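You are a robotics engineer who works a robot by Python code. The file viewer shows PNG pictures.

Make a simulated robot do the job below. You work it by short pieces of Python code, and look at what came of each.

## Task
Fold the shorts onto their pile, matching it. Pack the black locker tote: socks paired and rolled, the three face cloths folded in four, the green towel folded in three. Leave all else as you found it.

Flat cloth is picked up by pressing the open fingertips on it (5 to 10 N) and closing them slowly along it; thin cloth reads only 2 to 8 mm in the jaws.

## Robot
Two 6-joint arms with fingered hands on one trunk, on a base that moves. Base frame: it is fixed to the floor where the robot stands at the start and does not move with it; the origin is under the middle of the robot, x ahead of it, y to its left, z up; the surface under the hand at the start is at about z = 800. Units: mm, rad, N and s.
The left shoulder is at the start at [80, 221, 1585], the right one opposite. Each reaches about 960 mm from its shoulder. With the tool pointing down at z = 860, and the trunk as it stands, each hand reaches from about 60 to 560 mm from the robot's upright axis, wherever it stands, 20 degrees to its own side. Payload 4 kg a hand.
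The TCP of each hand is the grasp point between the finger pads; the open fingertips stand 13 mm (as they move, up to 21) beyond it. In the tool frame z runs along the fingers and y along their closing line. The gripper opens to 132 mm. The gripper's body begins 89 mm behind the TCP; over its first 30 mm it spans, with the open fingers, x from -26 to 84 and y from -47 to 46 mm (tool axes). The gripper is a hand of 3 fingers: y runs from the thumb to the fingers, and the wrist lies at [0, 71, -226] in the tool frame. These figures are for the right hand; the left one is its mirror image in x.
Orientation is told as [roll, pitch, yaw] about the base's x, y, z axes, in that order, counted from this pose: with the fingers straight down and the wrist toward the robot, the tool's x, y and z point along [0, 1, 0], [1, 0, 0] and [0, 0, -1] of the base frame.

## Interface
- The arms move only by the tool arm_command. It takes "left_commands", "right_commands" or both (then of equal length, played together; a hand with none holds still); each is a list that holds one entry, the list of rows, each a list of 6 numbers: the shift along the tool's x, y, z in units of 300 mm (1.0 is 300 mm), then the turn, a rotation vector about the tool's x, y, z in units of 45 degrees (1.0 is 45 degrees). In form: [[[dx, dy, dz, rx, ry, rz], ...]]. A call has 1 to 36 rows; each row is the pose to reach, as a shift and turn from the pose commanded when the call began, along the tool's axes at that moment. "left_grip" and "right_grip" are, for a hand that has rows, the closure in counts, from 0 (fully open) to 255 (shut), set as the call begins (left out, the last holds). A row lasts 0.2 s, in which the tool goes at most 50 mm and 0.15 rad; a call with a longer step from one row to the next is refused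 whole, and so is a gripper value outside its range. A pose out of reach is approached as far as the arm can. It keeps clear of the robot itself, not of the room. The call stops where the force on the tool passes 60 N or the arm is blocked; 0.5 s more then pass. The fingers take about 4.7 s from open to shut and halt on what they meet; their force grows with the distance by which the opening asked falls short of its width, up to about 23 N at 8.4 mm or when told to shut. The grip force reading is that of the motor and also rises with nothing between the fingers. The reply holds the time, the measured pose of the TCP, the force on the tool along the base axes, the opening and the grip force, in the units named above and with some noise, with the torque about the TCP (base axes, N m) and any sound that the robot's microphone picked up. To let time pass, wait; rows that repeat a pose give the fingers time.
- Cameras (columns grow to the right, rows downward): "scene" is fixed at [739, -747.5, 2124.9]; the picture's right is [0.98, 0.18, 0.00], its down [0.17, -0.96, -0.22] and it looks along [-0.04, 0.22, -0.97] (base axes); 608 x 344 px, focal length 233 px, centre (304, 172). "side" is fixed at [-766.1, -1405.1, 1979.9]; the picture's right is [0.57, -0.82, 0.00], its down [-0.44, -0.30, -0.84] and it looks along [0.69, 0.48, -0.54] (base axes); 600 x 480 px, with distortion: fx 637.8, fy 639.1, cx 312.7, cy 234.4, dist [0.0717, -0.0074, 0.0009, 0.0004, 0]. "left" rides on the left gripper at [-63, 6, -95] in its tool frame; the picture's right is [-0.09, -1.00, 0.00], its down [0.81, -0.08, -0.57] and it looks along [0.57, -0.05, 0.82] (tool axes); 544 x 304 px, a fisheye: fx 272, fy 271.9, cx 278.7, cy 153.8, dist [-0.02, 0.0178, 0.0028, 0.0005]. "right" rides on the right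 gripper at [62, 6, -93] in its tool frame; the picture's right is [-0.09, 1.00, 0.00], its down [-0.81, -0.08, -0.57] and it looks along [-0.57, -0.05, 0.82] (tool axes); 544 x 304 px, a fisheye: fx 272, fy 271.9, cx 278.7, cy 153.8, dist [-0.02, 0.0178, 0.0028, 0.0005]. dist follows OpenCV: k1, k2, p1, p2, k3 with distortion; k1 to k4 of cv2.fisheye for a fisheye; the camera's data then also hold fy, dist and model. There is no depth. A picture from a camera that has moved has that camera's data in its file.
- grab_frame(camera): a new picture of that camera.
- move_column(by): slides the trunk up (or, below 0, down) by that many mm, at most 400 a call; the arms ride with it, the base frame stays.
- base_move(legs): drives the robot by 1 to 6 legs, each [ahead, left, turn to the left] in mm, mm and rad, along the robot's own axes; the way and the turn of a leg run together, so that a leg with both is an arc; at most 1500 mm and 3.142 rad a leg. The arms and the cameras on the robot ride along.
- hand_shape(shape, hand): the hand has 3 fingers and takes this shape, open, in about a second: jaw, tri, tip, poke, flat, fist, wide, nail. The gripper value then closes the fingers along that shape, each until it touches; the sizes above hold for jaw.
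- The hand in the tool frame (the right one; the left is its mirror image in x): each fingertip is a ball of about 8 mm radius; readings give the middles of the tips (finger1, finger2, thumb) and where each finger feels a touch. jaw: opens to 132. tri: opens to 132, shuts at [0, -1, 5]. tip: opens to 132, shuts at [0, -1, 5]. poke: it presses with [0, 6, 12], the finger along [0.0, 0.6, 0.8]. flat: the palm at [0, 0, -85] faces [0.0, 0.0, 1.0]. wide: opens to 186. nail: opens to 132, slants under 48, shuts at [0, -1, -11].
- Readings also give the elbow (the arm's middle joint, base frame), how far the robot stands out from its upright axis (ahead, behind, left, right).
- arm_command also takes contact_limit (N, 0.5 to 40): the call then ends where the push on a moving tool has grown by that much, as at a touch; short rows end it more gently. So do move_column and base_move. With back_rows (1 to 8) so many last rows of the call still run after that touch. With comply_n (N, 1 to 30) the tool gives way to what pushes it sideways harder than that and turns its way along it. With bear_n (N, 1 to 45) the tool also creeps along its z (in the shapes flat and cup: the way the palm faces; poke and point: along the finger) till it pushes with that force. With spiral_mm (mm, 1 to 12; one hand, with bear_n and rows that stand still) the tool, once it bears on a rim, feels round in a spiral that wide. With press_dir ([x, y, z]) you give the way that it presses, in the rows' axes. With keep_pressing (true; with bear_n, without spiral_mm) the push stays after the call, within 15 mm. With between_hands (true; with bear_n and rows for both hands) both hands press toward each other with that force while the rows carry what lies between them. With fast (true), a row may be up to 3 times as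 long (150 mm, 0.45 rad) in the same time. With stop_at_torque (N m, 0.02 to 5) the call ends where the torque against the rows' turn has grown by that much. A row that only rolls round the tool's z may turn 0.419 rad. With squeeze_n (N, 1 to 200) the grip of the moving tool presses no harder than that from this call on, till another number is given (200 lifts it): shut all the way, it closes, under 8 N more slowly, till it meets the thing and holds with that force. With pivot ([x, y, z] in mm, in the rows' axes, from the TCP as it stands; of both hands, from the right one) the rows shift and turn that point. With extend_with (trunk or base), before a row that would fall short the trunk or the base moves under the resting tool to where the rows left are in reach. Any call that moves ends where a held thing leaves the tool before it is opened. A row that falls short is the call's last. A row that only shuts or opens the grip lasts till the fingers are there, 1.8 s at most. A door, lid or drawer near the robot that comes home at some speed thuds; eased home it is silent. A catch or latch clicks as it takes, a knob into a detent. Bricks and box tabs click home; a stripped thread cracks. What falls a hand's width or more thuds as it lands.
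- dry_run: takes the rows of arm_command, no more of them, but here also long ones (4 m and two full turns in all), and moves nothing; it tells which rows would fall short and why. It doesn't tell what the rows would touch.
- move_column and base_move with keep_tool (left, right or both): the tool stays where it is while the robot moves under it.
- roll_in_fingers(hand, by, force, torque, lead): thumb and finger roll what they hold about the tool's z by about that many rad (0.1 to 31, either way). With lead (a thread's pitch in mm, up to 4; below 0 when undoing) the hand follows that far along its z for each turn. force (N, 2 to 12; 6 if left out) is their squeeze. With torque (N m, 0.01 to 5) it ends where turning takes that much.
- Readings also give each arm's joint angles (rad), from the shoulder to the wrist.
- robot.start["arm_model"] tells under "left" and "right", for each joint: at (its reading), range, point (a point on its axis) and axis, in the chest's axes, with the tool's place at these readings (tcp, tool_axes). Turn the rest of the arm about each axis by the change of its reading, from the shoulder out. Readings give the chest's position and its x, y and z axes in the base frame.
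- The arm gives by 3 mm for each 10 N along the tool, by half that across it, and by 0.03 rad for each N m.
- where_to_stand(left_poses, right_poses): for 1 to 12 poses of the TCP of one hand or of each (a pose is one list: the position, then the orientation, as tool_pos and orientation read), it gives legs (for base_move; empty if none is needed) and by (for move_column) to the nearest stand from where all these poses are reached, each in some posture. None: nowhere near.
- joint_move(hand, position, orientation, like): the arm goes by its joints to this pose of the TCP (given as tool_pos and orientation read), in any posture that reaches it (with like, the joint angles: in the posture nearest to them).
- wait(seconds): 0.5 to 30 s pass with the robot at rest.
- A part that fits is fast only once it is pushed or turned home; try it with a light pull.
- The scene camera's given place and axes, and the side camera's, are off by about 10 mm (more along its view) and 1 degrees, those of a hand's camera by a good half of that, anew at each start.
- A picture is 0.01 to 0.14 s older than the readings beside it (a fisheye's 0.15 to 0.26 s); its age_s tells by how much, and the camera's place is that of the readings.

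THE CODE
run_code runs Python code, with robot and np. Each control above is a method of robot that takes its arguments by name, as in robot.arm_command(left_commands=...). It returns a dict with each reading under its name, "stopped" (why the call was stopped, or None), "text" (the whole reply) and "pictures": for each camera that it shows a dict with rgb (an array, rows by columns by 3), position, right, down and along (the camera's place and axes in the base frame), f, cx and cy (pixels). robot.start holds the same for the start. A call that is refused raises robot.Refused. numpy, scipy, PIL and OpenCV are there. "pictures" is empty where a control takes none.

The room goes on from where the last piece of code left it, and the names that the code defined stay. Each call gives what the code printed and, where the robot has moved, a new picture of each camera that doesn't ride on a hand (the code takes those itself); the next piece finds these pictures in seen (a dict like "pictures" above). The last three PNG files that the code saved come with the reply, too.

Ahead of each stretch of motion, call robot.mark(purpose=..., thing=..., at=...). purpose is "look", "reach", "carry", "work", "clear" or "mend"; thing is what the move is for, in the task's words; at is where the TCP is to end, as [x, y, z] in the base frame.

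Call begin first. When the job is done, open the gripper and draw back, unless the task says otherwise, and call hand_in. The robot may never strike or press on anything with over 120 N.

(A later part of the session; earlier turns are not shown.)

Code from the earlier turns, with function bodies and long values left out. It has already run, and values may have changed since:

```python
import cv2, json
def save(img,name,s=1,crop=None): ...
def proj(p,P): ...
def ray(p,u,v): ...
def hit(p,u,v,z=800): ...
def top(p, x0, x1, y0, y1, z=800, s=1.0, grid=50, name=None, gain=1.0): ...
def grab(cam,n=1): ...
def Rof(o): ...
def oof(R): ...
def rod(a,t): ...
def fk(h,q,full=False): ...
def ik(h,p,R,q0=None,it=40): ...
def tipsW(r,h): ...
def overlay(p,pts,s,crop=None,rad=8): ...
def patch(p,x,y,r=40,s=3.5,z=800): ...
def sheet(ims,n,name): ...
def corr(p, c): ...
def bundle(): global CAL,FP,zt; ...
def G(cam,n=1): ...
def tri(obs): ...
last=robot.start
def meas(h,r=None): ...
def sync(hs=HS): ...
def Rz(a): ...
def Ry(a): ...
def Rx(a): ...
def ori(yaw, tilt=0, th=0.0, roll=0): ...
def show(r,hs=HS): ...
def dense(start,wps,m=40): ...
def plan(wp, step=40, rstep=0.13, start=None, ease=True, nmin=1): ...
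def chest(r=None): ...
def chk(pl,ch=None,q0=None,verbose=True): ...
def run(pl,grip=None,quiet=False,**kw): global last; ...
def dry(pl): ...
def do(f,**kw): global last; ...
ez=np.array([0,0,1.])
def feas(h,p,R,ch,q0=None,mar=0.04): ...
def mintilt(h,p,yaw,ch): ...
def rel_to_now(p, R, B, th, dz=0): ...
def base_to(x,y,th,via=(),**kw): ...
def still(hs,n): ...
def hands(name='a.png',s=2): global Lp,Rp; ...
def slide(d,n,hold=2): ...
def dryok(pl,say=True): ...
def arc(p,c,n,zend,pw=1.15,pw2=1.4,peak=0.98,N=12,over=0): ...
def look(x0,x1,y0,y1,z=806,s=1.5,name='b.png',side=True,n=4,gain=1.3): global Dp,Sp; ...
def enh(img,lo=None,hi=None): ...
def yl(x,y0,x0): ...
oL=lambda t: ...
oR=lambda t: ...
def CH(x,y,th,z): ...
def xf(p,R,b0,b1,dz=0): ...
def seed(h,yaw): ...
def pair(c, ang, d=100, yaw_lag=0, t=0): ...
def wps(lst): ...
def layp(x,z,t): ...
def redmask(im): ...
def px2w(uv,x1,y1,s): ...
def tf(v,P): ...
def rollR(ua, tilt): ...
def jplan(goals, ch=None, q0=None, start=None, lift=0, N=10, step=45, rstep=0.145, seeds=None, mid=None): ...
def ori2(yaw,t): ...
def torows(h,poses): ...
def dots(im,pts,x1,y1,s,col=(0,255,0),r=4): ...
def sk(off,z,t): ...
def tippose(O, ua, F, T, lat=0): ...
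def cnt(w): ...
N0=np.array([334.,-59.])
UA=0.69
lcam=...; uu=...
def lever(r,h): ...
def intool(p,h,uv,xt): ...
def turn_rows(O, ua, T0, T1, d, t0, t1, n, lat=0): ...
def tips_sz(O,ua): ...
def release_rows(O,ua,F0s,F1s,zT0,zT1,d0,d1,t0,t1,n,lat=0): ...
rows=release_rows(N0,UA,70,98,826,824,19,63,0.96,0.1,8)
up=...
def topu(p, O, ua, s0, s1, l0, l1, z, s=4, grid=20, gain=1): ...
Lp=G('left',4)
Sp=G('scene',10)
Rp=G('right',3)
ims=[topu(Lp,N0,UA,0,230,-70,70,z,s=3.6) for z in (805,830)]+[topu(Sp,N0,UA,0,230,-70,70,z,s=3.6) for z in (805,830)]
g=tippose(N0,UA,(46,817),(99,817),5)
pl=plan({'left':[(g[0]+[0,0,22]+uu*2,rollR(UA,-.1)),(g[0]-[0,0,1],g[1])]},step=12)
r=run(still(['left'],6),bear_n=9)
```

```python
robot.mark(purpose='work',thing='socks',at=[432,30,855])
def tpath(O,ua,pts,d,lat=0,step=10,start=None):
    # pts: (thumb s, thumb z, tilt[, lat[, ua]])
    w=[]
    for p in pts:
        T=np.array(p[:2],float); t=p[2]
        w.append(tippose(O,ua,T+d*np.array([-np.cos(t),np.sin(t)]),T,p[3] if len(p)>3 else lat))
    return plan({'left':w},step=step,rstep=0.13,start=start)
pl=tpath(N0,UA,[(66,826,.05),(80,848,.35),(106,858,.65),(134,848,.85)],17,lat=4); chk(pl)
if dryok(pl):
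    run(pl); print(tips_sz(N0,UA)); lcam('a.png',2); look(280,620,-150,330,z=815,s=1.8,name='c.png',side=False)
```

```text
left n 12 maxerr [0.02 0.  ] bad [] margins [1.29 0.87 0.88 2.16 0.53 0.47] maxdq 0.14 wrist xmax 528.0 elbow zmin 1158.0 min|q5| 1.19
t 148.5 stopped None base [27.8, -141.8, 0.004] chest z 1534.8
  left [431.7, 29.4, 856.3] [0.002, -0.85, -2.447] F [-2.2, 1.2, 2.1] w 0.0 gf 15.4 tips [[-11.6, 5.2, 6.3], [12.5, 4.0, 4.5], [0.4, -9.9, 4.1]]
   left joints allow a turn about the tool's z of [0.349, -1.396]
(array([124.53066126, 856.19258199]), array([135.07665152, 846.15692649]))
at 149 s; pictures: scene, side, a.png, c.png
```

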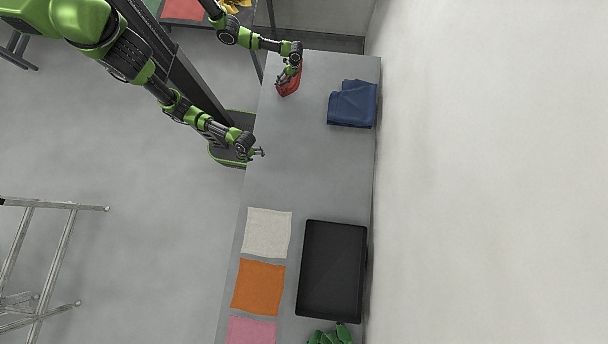

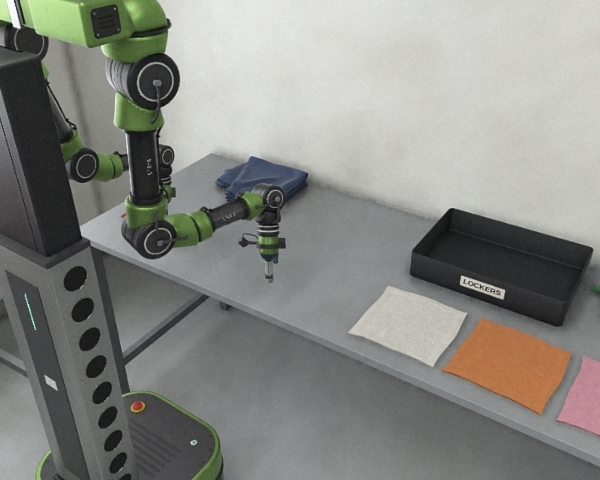

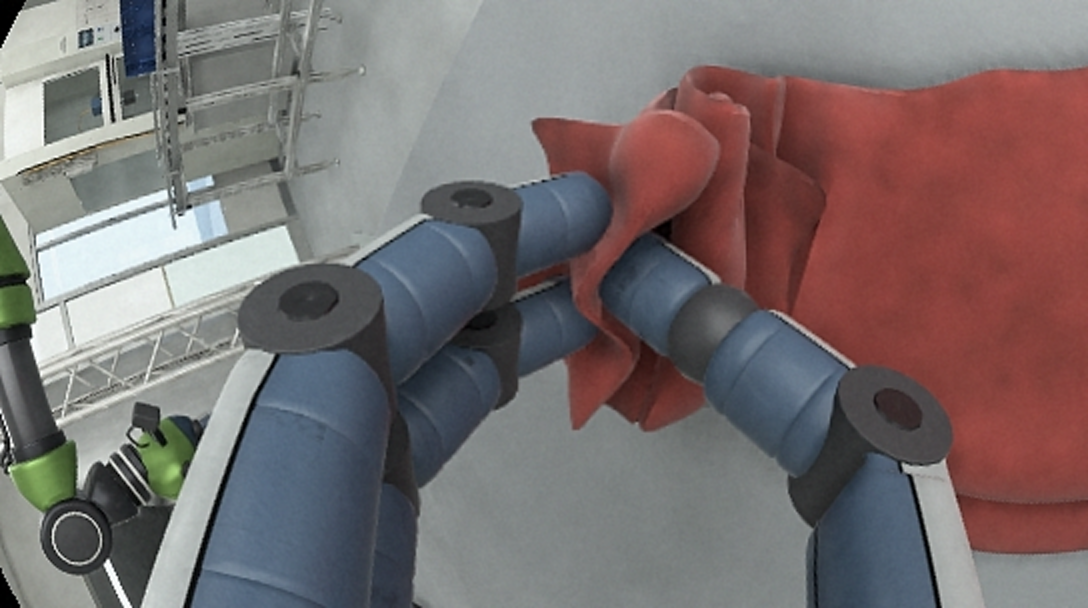

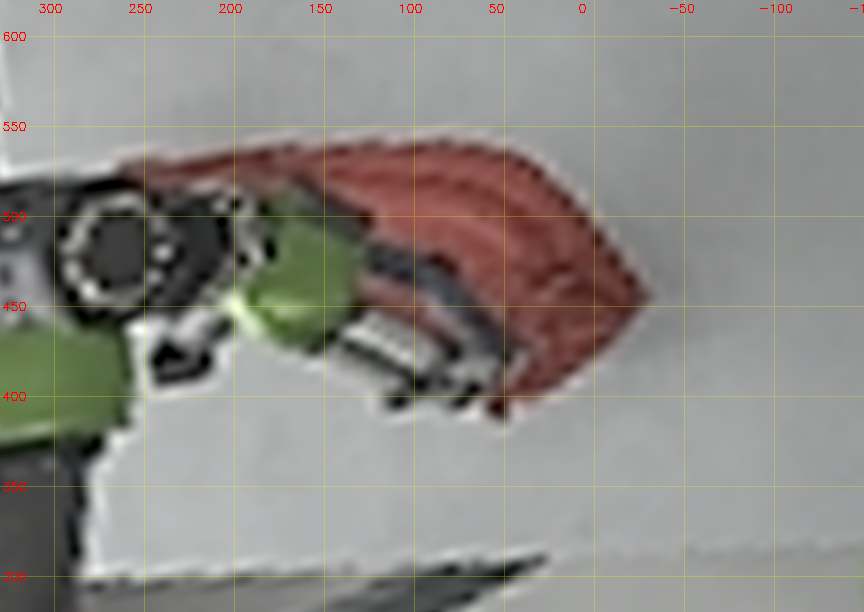

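```python
pl=tpath(N0,UA,[(150,836,.85)],17,lat=4,step=8); run(pl,quiet=True)
def rel2(O,ua,Fs,d0,d1,t0,t1,lat=0):
    out=[]
    for i,F in enumerate(Fs,1):
        d=min(d1,d0+5.6*i); t=max(t1,t0-0.14*i); F=np.array(F,float)
        out.append(tippose(O,ua,F,F+d*np.array([np.cos(t),-np.sin(t)]),lat))
    return out
Fs=list(zip(np.linspace(142,170,9),[850,851,851,849,846,842,838,835,834]))
rows=rel2(N0,UA,Fs,15,60,.85,-.2,4)
up=plan({'left':[(rows[-1][0]+[0,0,22]+uu*4,rollR(UA,-.2)),(rows[-1][0]+[0,0,42]-uu*25,rollR(UA,-.3))]},start={'left':rows[-1]},step=14,ease=False)['left']
pl={'left':rows+up}; chk(pl)
def view(O,ua,s0,s1,zs=(806,830)):
    global Lp,Sp
    Lp=G('left',2); Sp=G('scene',6); save(Lp['rgb'],'a.png',2)
    sheet([topu(Lp,O,ua,s0,s1,-75,75,z,s=3.4) for z in zs]+[topu(Sp,O,ua,s0,s1,-75,75,z,s=3.4) for z in zs],2,'b.png')
if dryok(pl):
    run(pl,grip={'left':cnt(43)}); print(tips_sz(N0,UA)); view(N0,UA,30,270)
```

```text
left n 14 maxerr [0.03 0.  ] bad [] margins [1.46 0.9  0.87 1.87 0.62 0.5 ] maxdq 0.19 wrist xmax 521.0 elbow zmin 1158.0 min|q5| 0.97
t 153.3 stopped None base [27.8, -141.8, 0.004] chest z 1534.8
  left [464.1, 55.9, 884.6] [0.003, 0.298, -2.449] F [-0.4, -0.4, -1.3] w 43.2 gf 0.1 tips [[-12.4, 30.0, 4.8], [12.2, 30.1, 4.3], [-0.1, -31.3, 4.3]]
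   left joints allow a turn about the tool's z of [0.873, -1.745]
(array([146.0875349 , 871.42732247]), array([204.65997088, 889.67921151]))
at 153 s; pictures: scene, side, a.png, b.png
```

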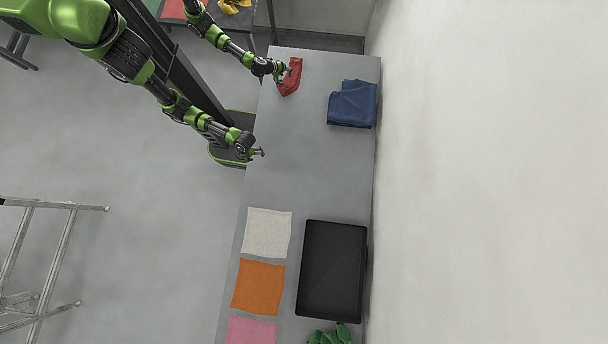

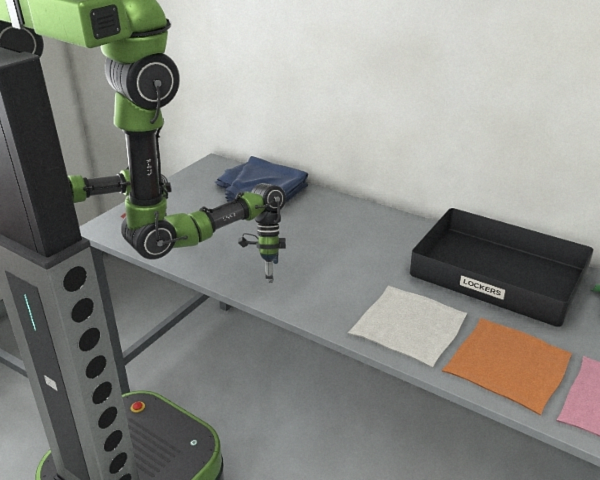

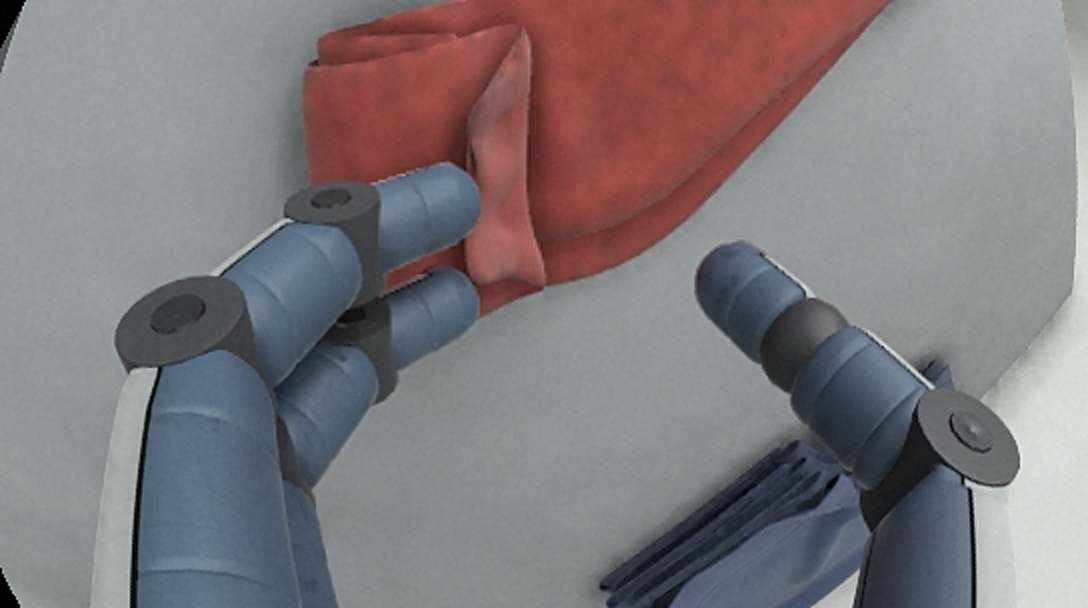

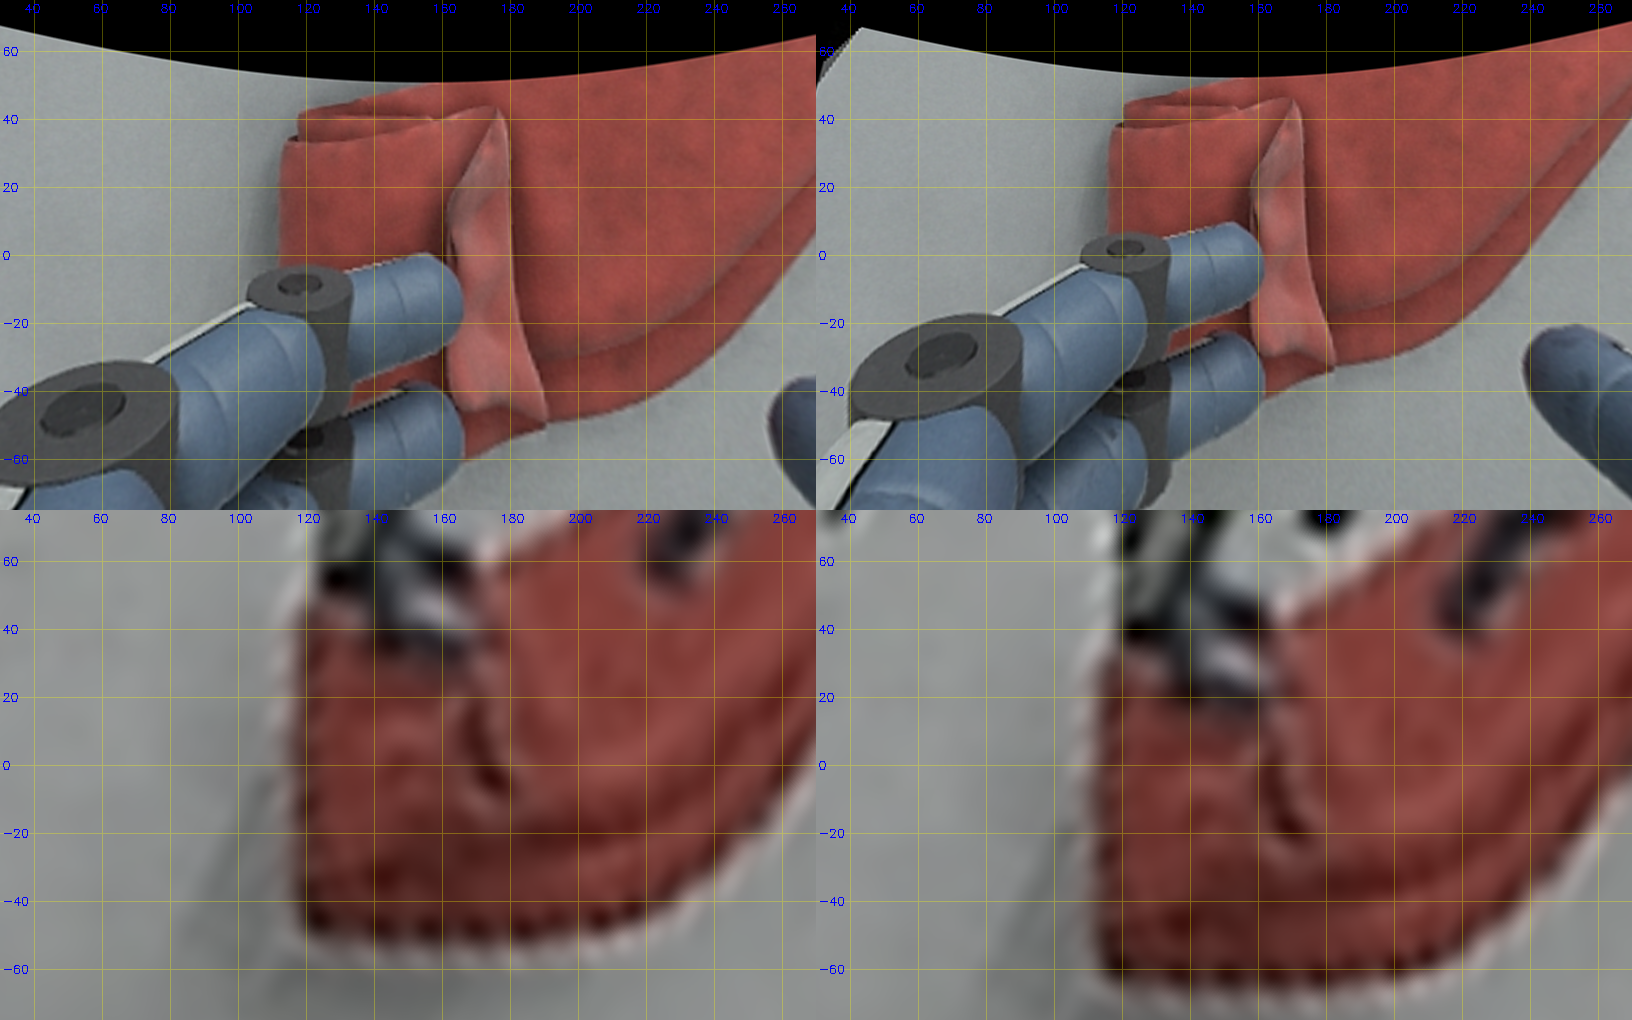

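```python
from scipy.interpolate import CubicSpline
cl=np.array([[380,-25],[424,12.3],[467,57],[489,106],[495,160],[493,210],[490,262],[487,320]],float)
sl=np.r_[0,np.cumsum(np.linalg.norm(np.diff(cl,axis=0),axis=1))]; sl+=115-sl[1]; CS=CubicSpline(sl,cl,bc_type='natural'); print(sl.round())
def frame(s):
    d=CS(s,1); ua=np.arctan2(d[1],d[0]); return CS(s)-s*np.array([np.cos(ua),np.sin(ua)]),ua
def cpose(s,z,tilt,lat=0,sref=None):
    # middle between the tips at (s,z) on the sock's centre line
    O,ua=frame(s if sref is None else sref); R=rollR(ua,tilt); u3=np.array([np.cos(ua),np.sin(ua),0])
    return np.r_[O,0]+u3*s+np.array([-u3[1],u3[0],0])*lat+ez*z-R[:,2]*4.5,R
def fpose(F,d,tilt,lat=0,sref=None): return cpose(F[0]+d/2*np.cos(tilt),F[1]-d/2*np.sin(tilt),tilt,lat,sref)
def ctips(sref): return [a.round(1) for a in tips_sz(*frame(sref))]
print([round(frame(s)[1],2) for s in (115,150,180,210,240,280,330)])
T0=-0.65
pl=plan({'left':[fpose((108,850),58,-.55,sref=130),fpose((103,825),58,T0,sref=130),fpose((106,810.5),58,T0,sref=130)]},step=16); chk(pl)
if dryok(pl):
    run(pl,grip={'left':cnt(41)},quiet=True); print(last['left_wrist_force'],ctips(130)); lcam('b.png',2)
    rows=[fpose((106+10*min(1,i/7),810.5),max(23,58-5.6*i),T0,sref=130) for i in range(1,10)]
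    run({'left':rows},grip={'left':255},squeeze_n=8); print(ctips(130)); lcam('a.png',2)
```

```text
[ 57. 115. 177. 231. 285. 335. 387. 445.]
[0.72, 0.8, 0.99, 1.19, 1.38, 1.55, 1.63]
left n 7 maxerr [0.02 0.  ] bad [] margins [1.05 0.89 0.88 1.48 0.55 1.34] maxdq 0.13 wrist xmax 353.0 elbow zmin 1159.0 min|q5| 1.13
[-0.9, -1.6, -2.3] [array([105.8, 808.6]), array([152. , 845.2])]
t 157.6 stopped None base [27.8, -141.8, 0.004] chest z 1534.8
  left [428.1, 18.0, 820.1] [0.009, 0.649, -2.396] F [-0.6, -1.6, -1.3] w 0.0 gf 8.6 tips [[-11.9, 7.1, 7.9], [12.6, 5.9, 6.9], [-0.2, -14.7, 6.0]]
   left_mean force [-0.57, -1.54, -1.14]
   right_mean force [0.13, -1.14, -0.28]
   left joints allow a turn about the tool's z of [1.396, -4.363]
[array([121.1, 810.3]), array([137.1, 824.2])]
at 158 s; pictures: scene, side, b.png, a.png
```

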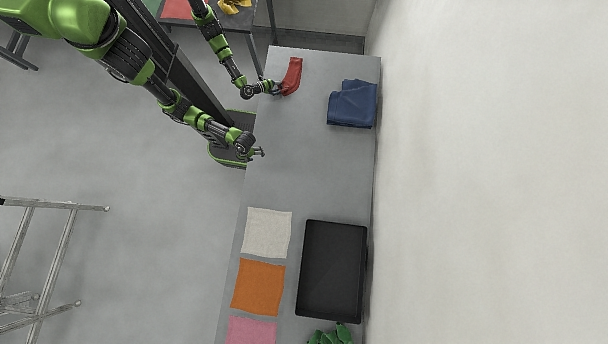

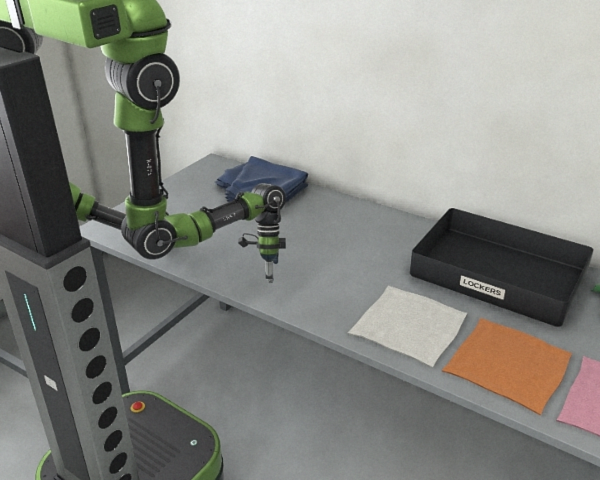

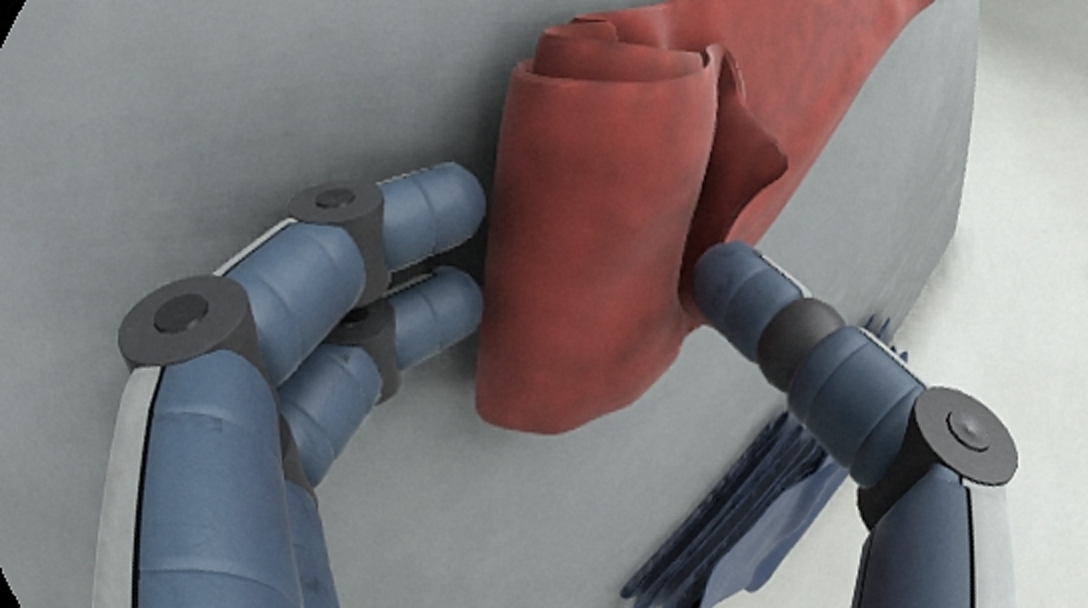

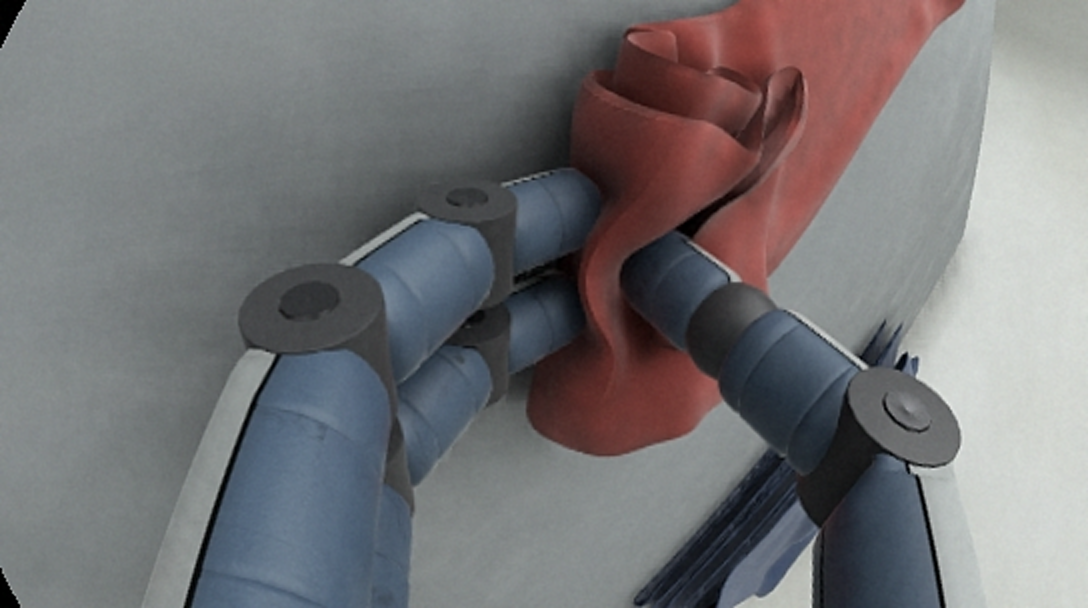

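```python
def carc(pts,step=10,start=None): return plan({'left':[cpose(*p) for p in pts]},step=step,rstep=0.135,start=start)
pl=carc([(131,832,-.35,1),(144,849,.1,2),(168,856,.55,2),(194,845,.95,2)]); chk(pl)
if dryok(pl):
    run(pl); print(ctips(195)); lcam('a.png',2); look(280,620,-150,330,z=815,s=1.8,name='c.png',side=False)
```

```text
left n 14 maxerr [0.02 0.  ] bad [] margins [1.09 0.93 0.9  1.53 0.59 0.62] maxdq 0.17 wrist xmax 542.0 elbow zmin 1158.0 min|q5| 1.16
t 161.0 stopped None base [27.8, -141.8, 0.004] chest z 1534.8
  left [473.8, 77.1, 845.5] [0.002, -0.949, -2.054] F [-2.4, 0.7, 2.2] w 0.0 gf 7.3 tips [[-11.6, 7.8, 5.9], [11.8, 6.4, 6.9], [-0.1, -10.7, 3.3]]
   left joints allow a turn about the tool's z of [0.524, -0.873]
[array([188.7, 847.5]), array([201.6, 834.9])]
at 161 s; pictures: scene, side, a.png, c.png
```

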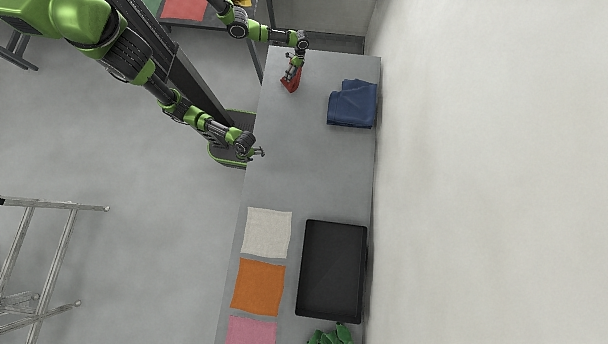

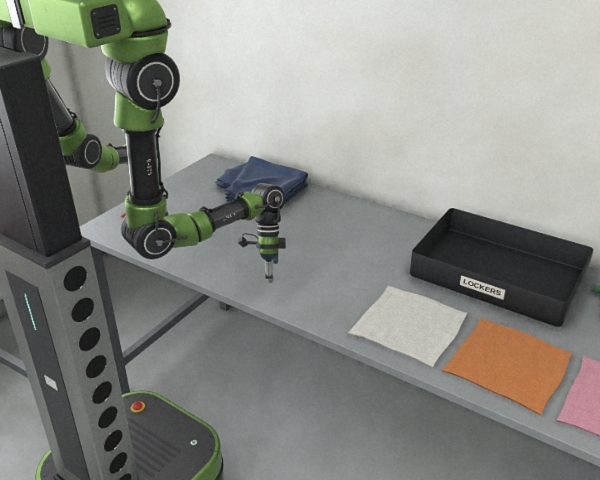

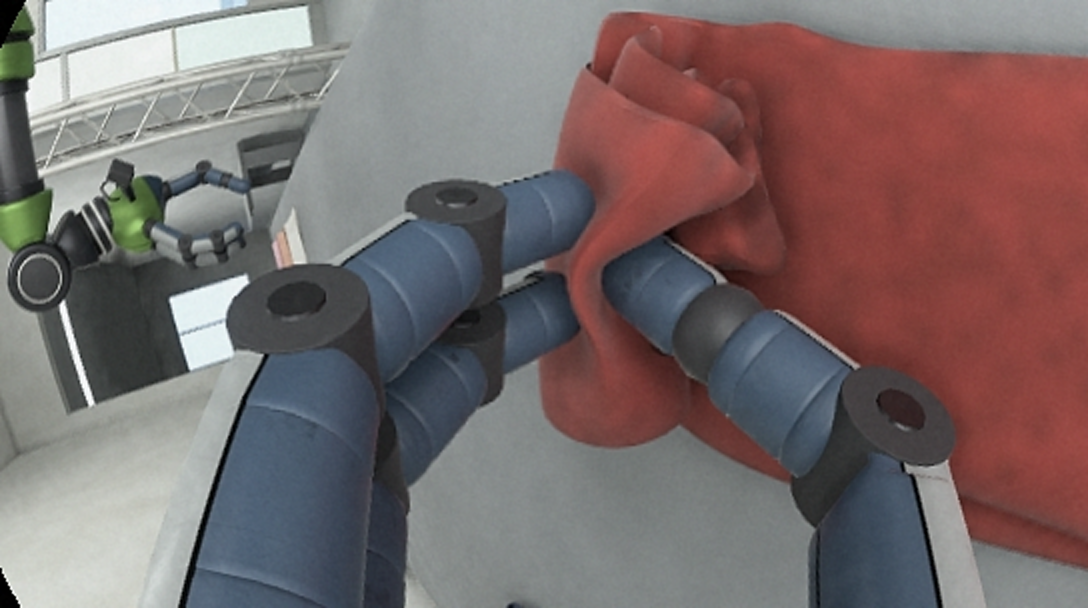

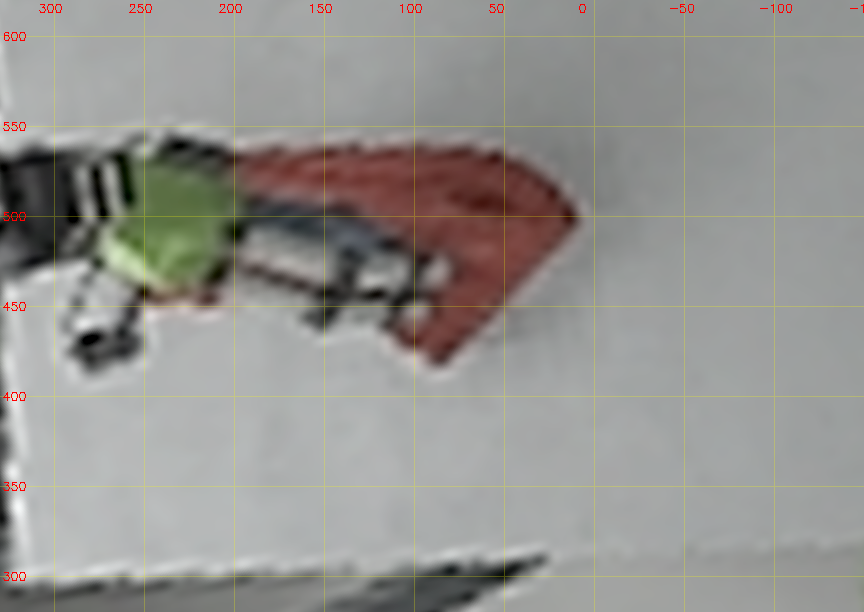

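```python
def release(F0,F1,zs,d0,w,t0,t1,lat=0,back=25,sref=None):
    rows=[]
    for i,(s,z) in enumerate(zip(np.linspace(F0,F1,len(zs)),zs),1):
        rows.append(fpose((s,z),min(w+17,d0+5.6*i),max(t1,t0-0.135*i),lat,sref))
    p,R=rows[-1]; ua=frame(F1 if sref is None else sref)[1]; u3=np.array([np.cos(ua),np.sin(ua),0])
    rows+=plan({'left':[(p+[0,0,22]+u3*4,R),(p+[0,0,40]-u3*back,rollR(ua,t1-.1))]},start={'left':rows[-1]},step=14,ease=False)['left']
    pl={'left':rows}; chk(pl)
    if dryok(pl): run(pl,grip={'left':cnt(w)})
run(carc([(206,841,.95,2)],step=8),quiet=True)
release(203,226,[850,853,854,854,852,850,848,847,847],18,46,.95,-.2,2,sref=212)
print(ctips(212)); view(*frame(212),100,340,zs=(806,835))
```

```text
left n 14 maxerr [0.02 0.  ] bad [] margins [1.58 1.07 1.   1.86 0.55 0.76] maxdq 0.15 wrist xmax 524.0 elbow zmin 1158.0 min|q5| 1.28
t 165.6 stopped None base [27.8, -141.8, 0.004] chest z 1534.8
  left [486.1, 108.4, 896.4] [0.004, 0.298, -1.934] F [-0.3, -0.2, -1.1] w 46.8 gf 0.1 tips [[-12.2, 31.5, 4.8], [12.2, 31.4, 6.0], [0.1, -33.5, 3.8]]
   left joints allow a turn about the tool's z of [1.222, -1.047]
[array([203.5, 882. ]), array([265.2, 902.6])]
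at 166 s; pictures: scene, side, a.png, b.png
```

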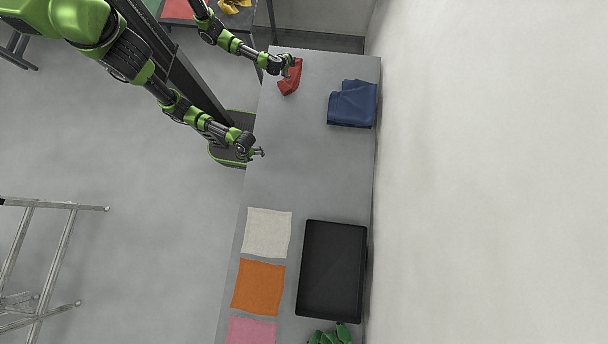

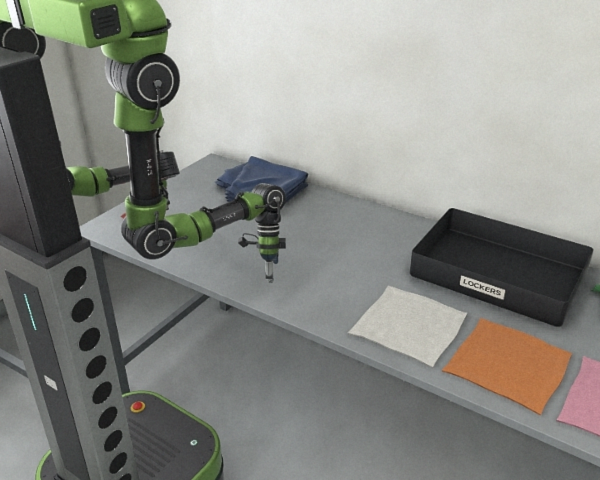

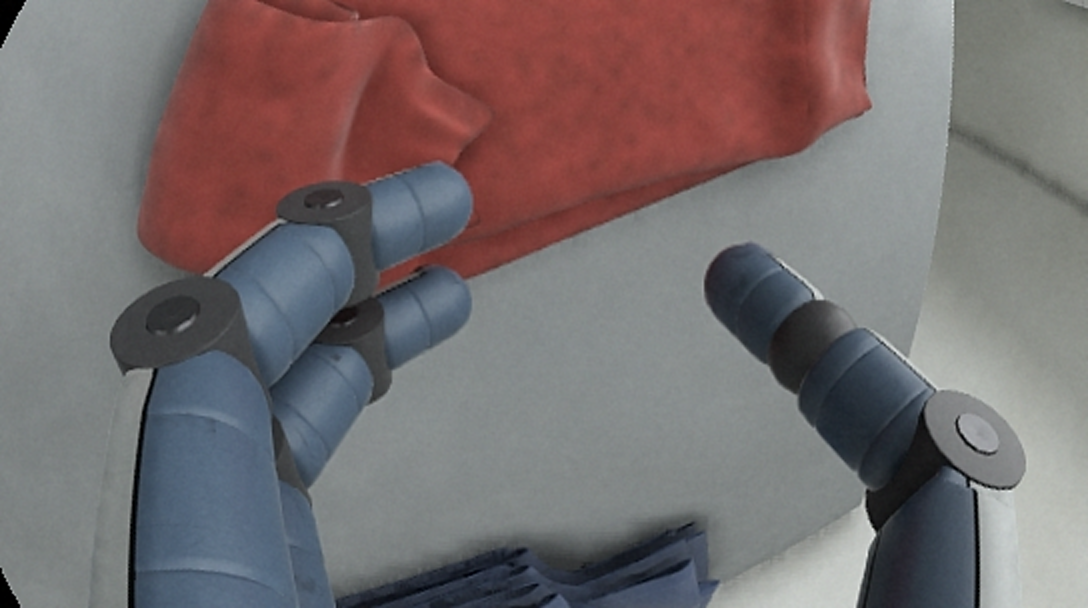

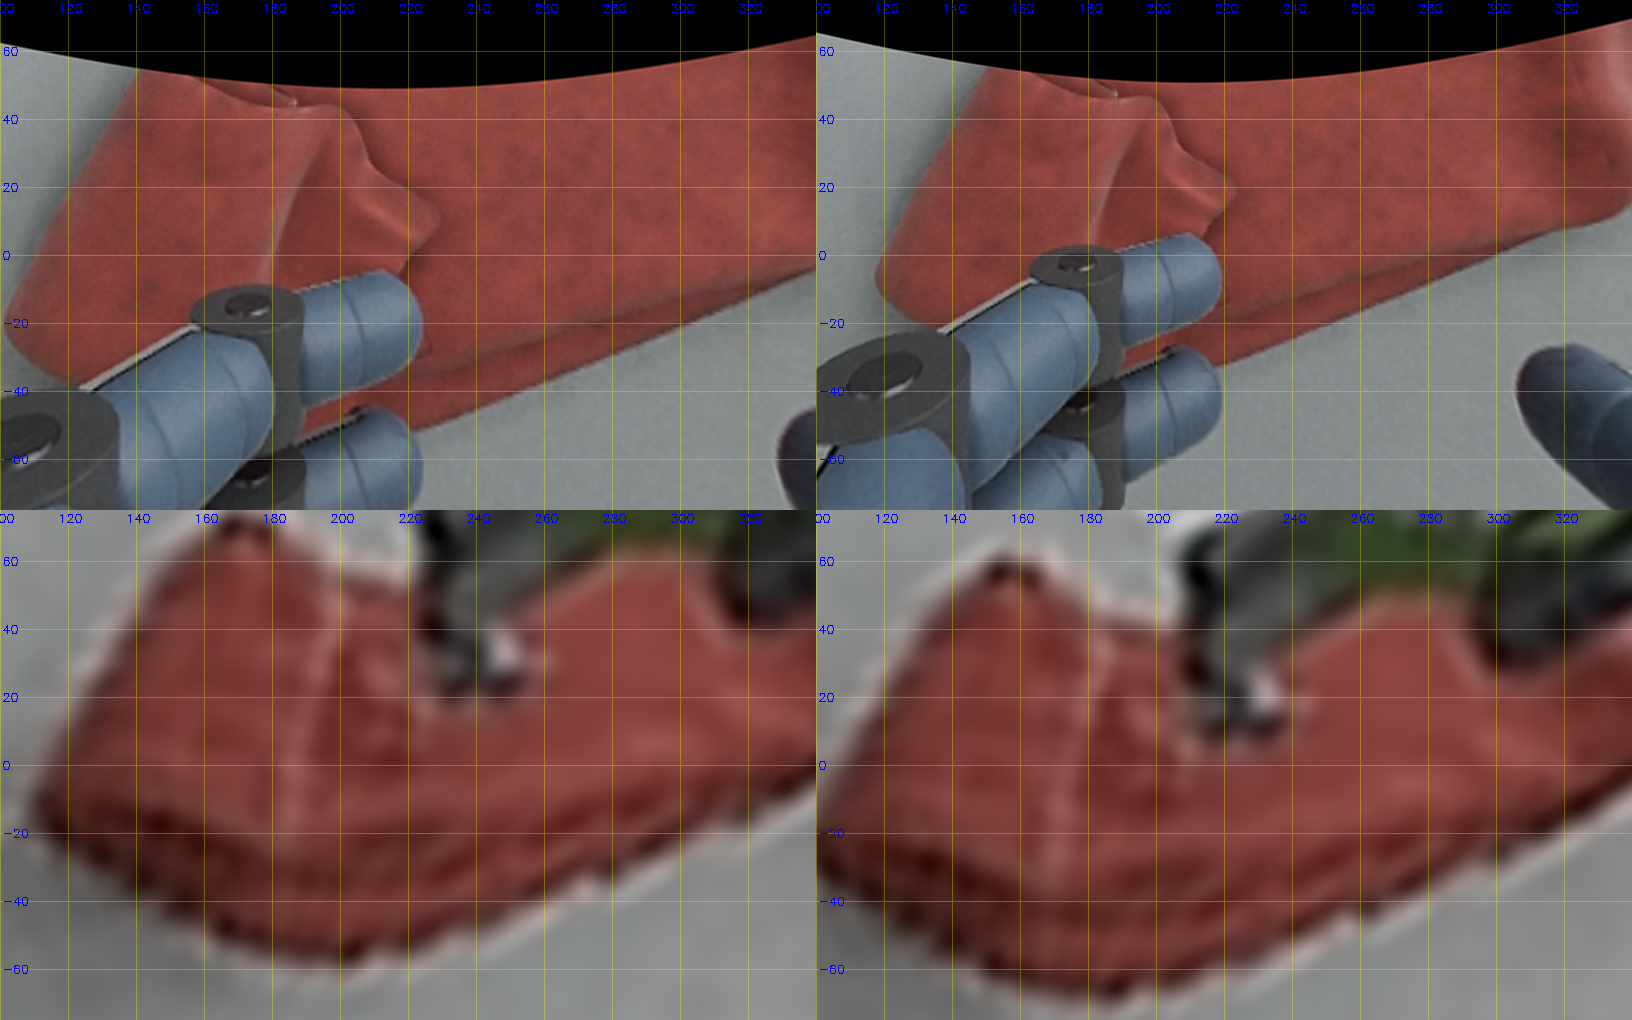

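```python
Lp=G('left',4); Sp=G('scene',12)
sheet([topu(Lp,N0,UA,60,290,-70,80,z,s=3.6) for z in (810,825)]+[topu(Sp,N0,UA,60,290,-70,80,z,s=3.6) for z in (810,825)],2,'b.png')
```

```text
at 166 s; pictures: b.png
```

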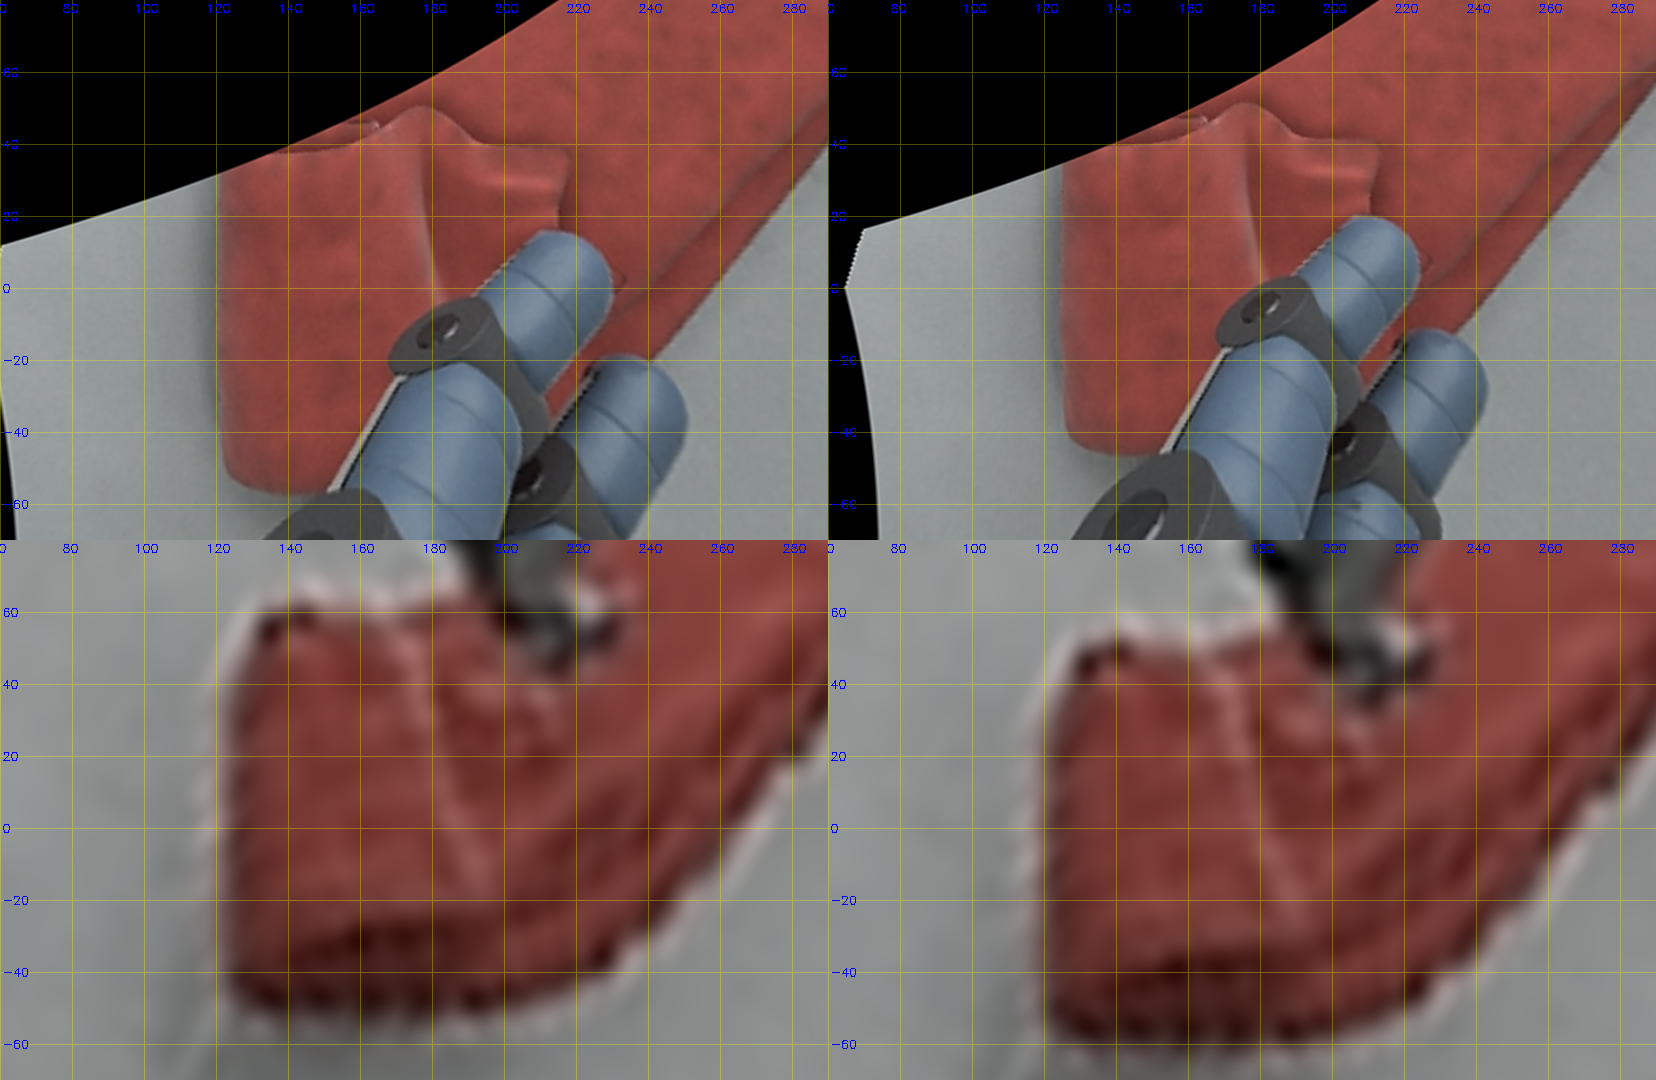

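```python
show(last)
```

```text
t 165.6 stopped None base [27.8, -141.8, 0.004] chest z 1534.8
  left [486.1, 108.4, 896.4] [0.004, 0.298, -1.934] F [-0.3, -0.2, -1.1] w 46.8 gf 0.1 tips [[-12.2, 31.5, 4.8], [12.2, 31.4, 6.0], [0.1, -33.5, 3.8]]
  right [400.3, -450.9, 900.3] [-0.003, -0.304, 0.604] F [-0.2, -1.0, -0.4] w 49.8 gf 0.0 tips [[12.1, 33.0, 4.4], [-12.4, 33.4, 5.1], [0.0, -33.9, 3.9]]
   left joints allow a turn about the tool's z of [1.222, -1.047]
at 166 s; pictures: none, as the robot has not moved
```

```python
O,ua=frame(170); view(O,ua,90,300)
look(280,700,-200,360,z=806,s=1.4,name='c.png')
```

```text
at 166 s; pictures: a.png, b.png, c.png
```

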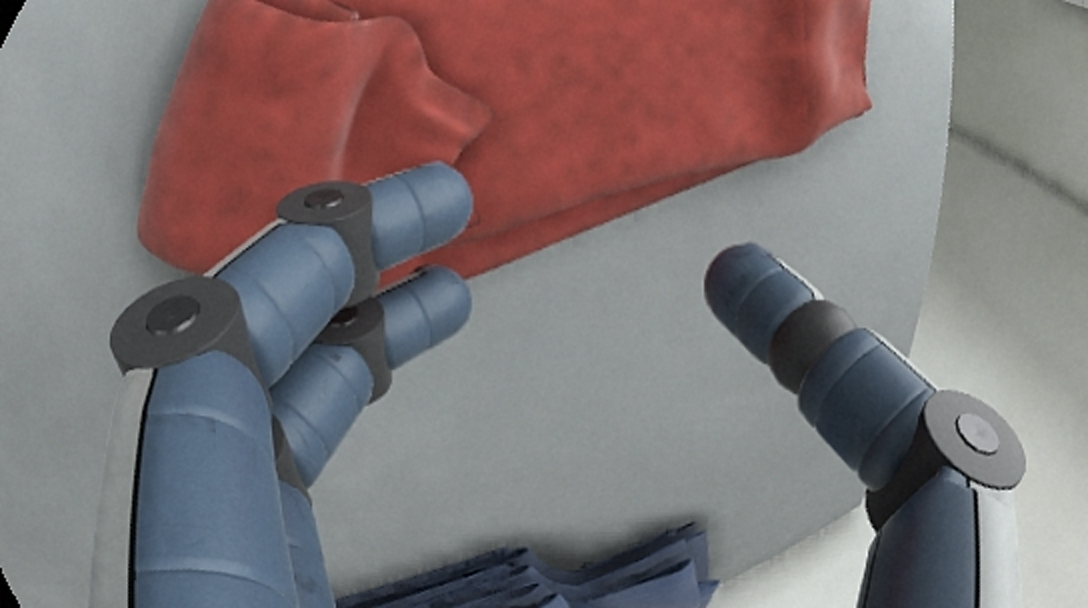

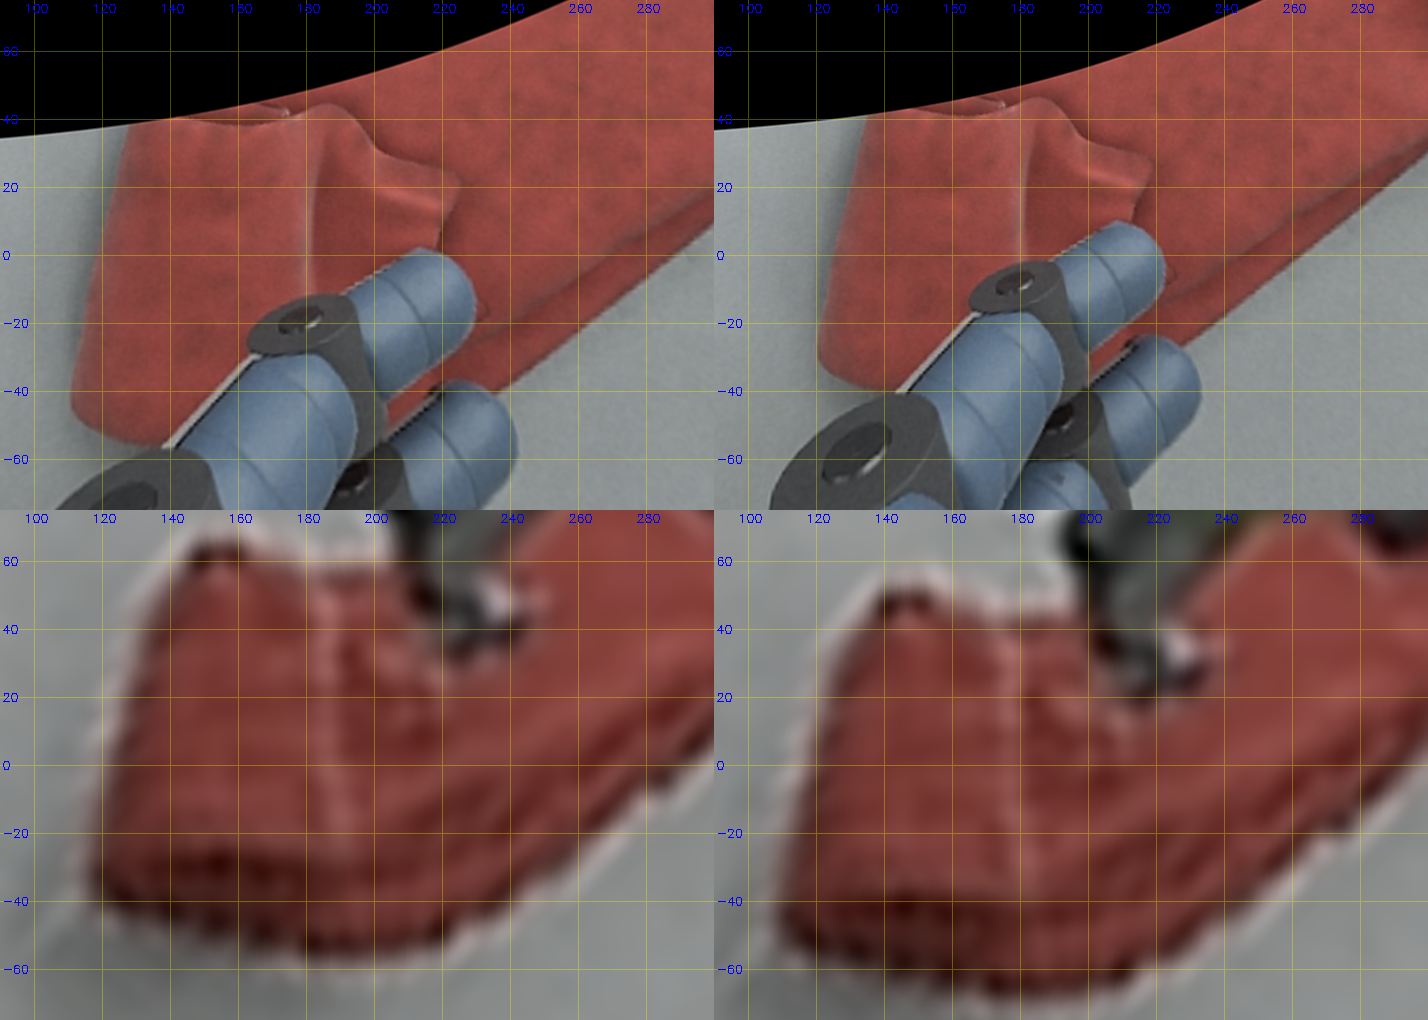

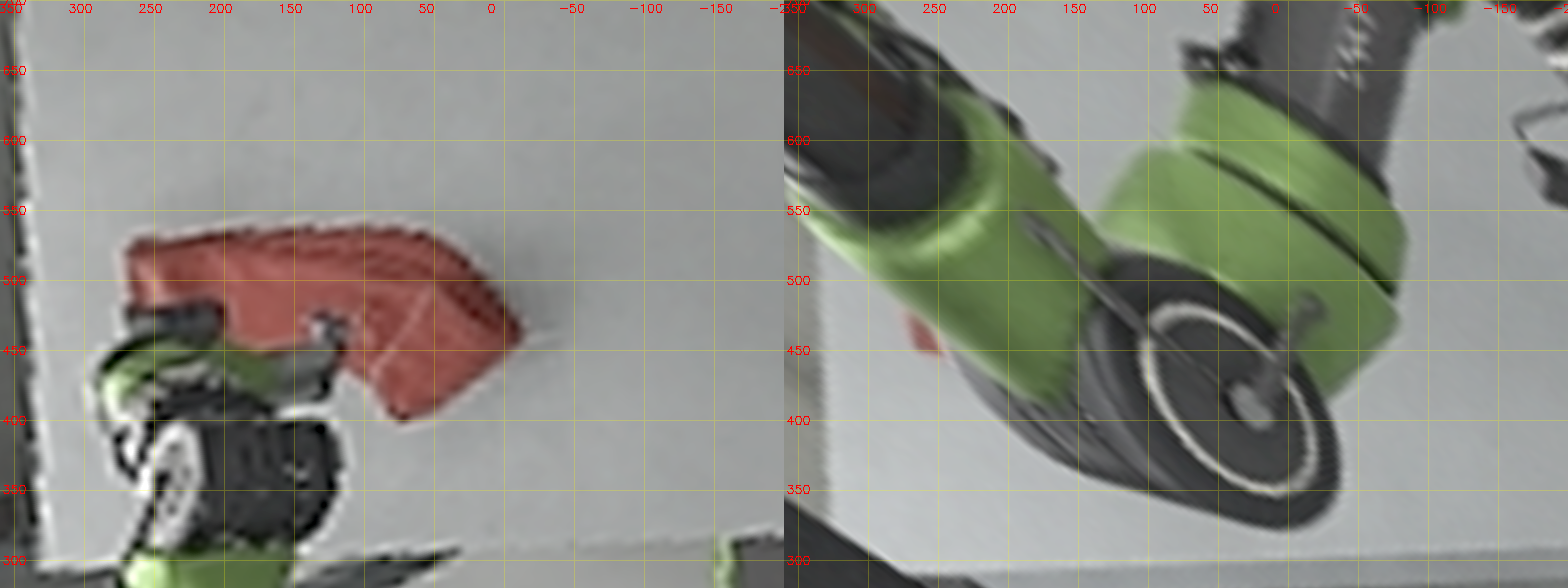

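```python
sref=150; O,ua=frame(sref); print(ua, ctips(sref))
d=65
w=[fpose((174,842),d,-0.3,4,sref),fpose((170,828),d,-0.3,4,sref)]
p1=plan({'left':w},step=22)
w2=[fpose((106,826),d,-0.3,4,sref)]
p2=plan({'left':w2},step=10,start={'left':p1['left'][-1]})
pl={'left':p1['left']+p2['left']}; chk(pl)
robot.mark(purpose='work',thing='socks',at=[float(v) for v in pl['left'][-1][0]])
if dryok(pl): run(pl)
print(ctips(sref))
view(O,ua,50,260)
```

```text
0.804219214690272 [array([201., 882.]), array([257.7, 902.6])]
left n 13 maxerr [0. 0.] bad [] margins [1.31 0.94 1.01 1.81 0.6  1.39] maxdq 0.11 wrist xmax 432.0 elbow zmin 1158.0 min|q5| 1.08
t 168.7 stopped None base [27.8, -141.8, 0.004] chest z 1534.8
  left [435.9, 30.5, 838.1] [0.004, 0.302, -2.333] F [-0.2, -0.1, -0.9] w 46.8 gf 0.3 tips [[-12.2, 31.5, 4.8], [12.7, 30.9, 5.7], [0.1, -33.5, 3.8]]
   left joints allow a turn about the tool's z of [1.047, -4.887]
[array([108. , 823.8]), array([169.4, 844.4])]
at 169 s; pictures: scene, side, a.png, b.png
```

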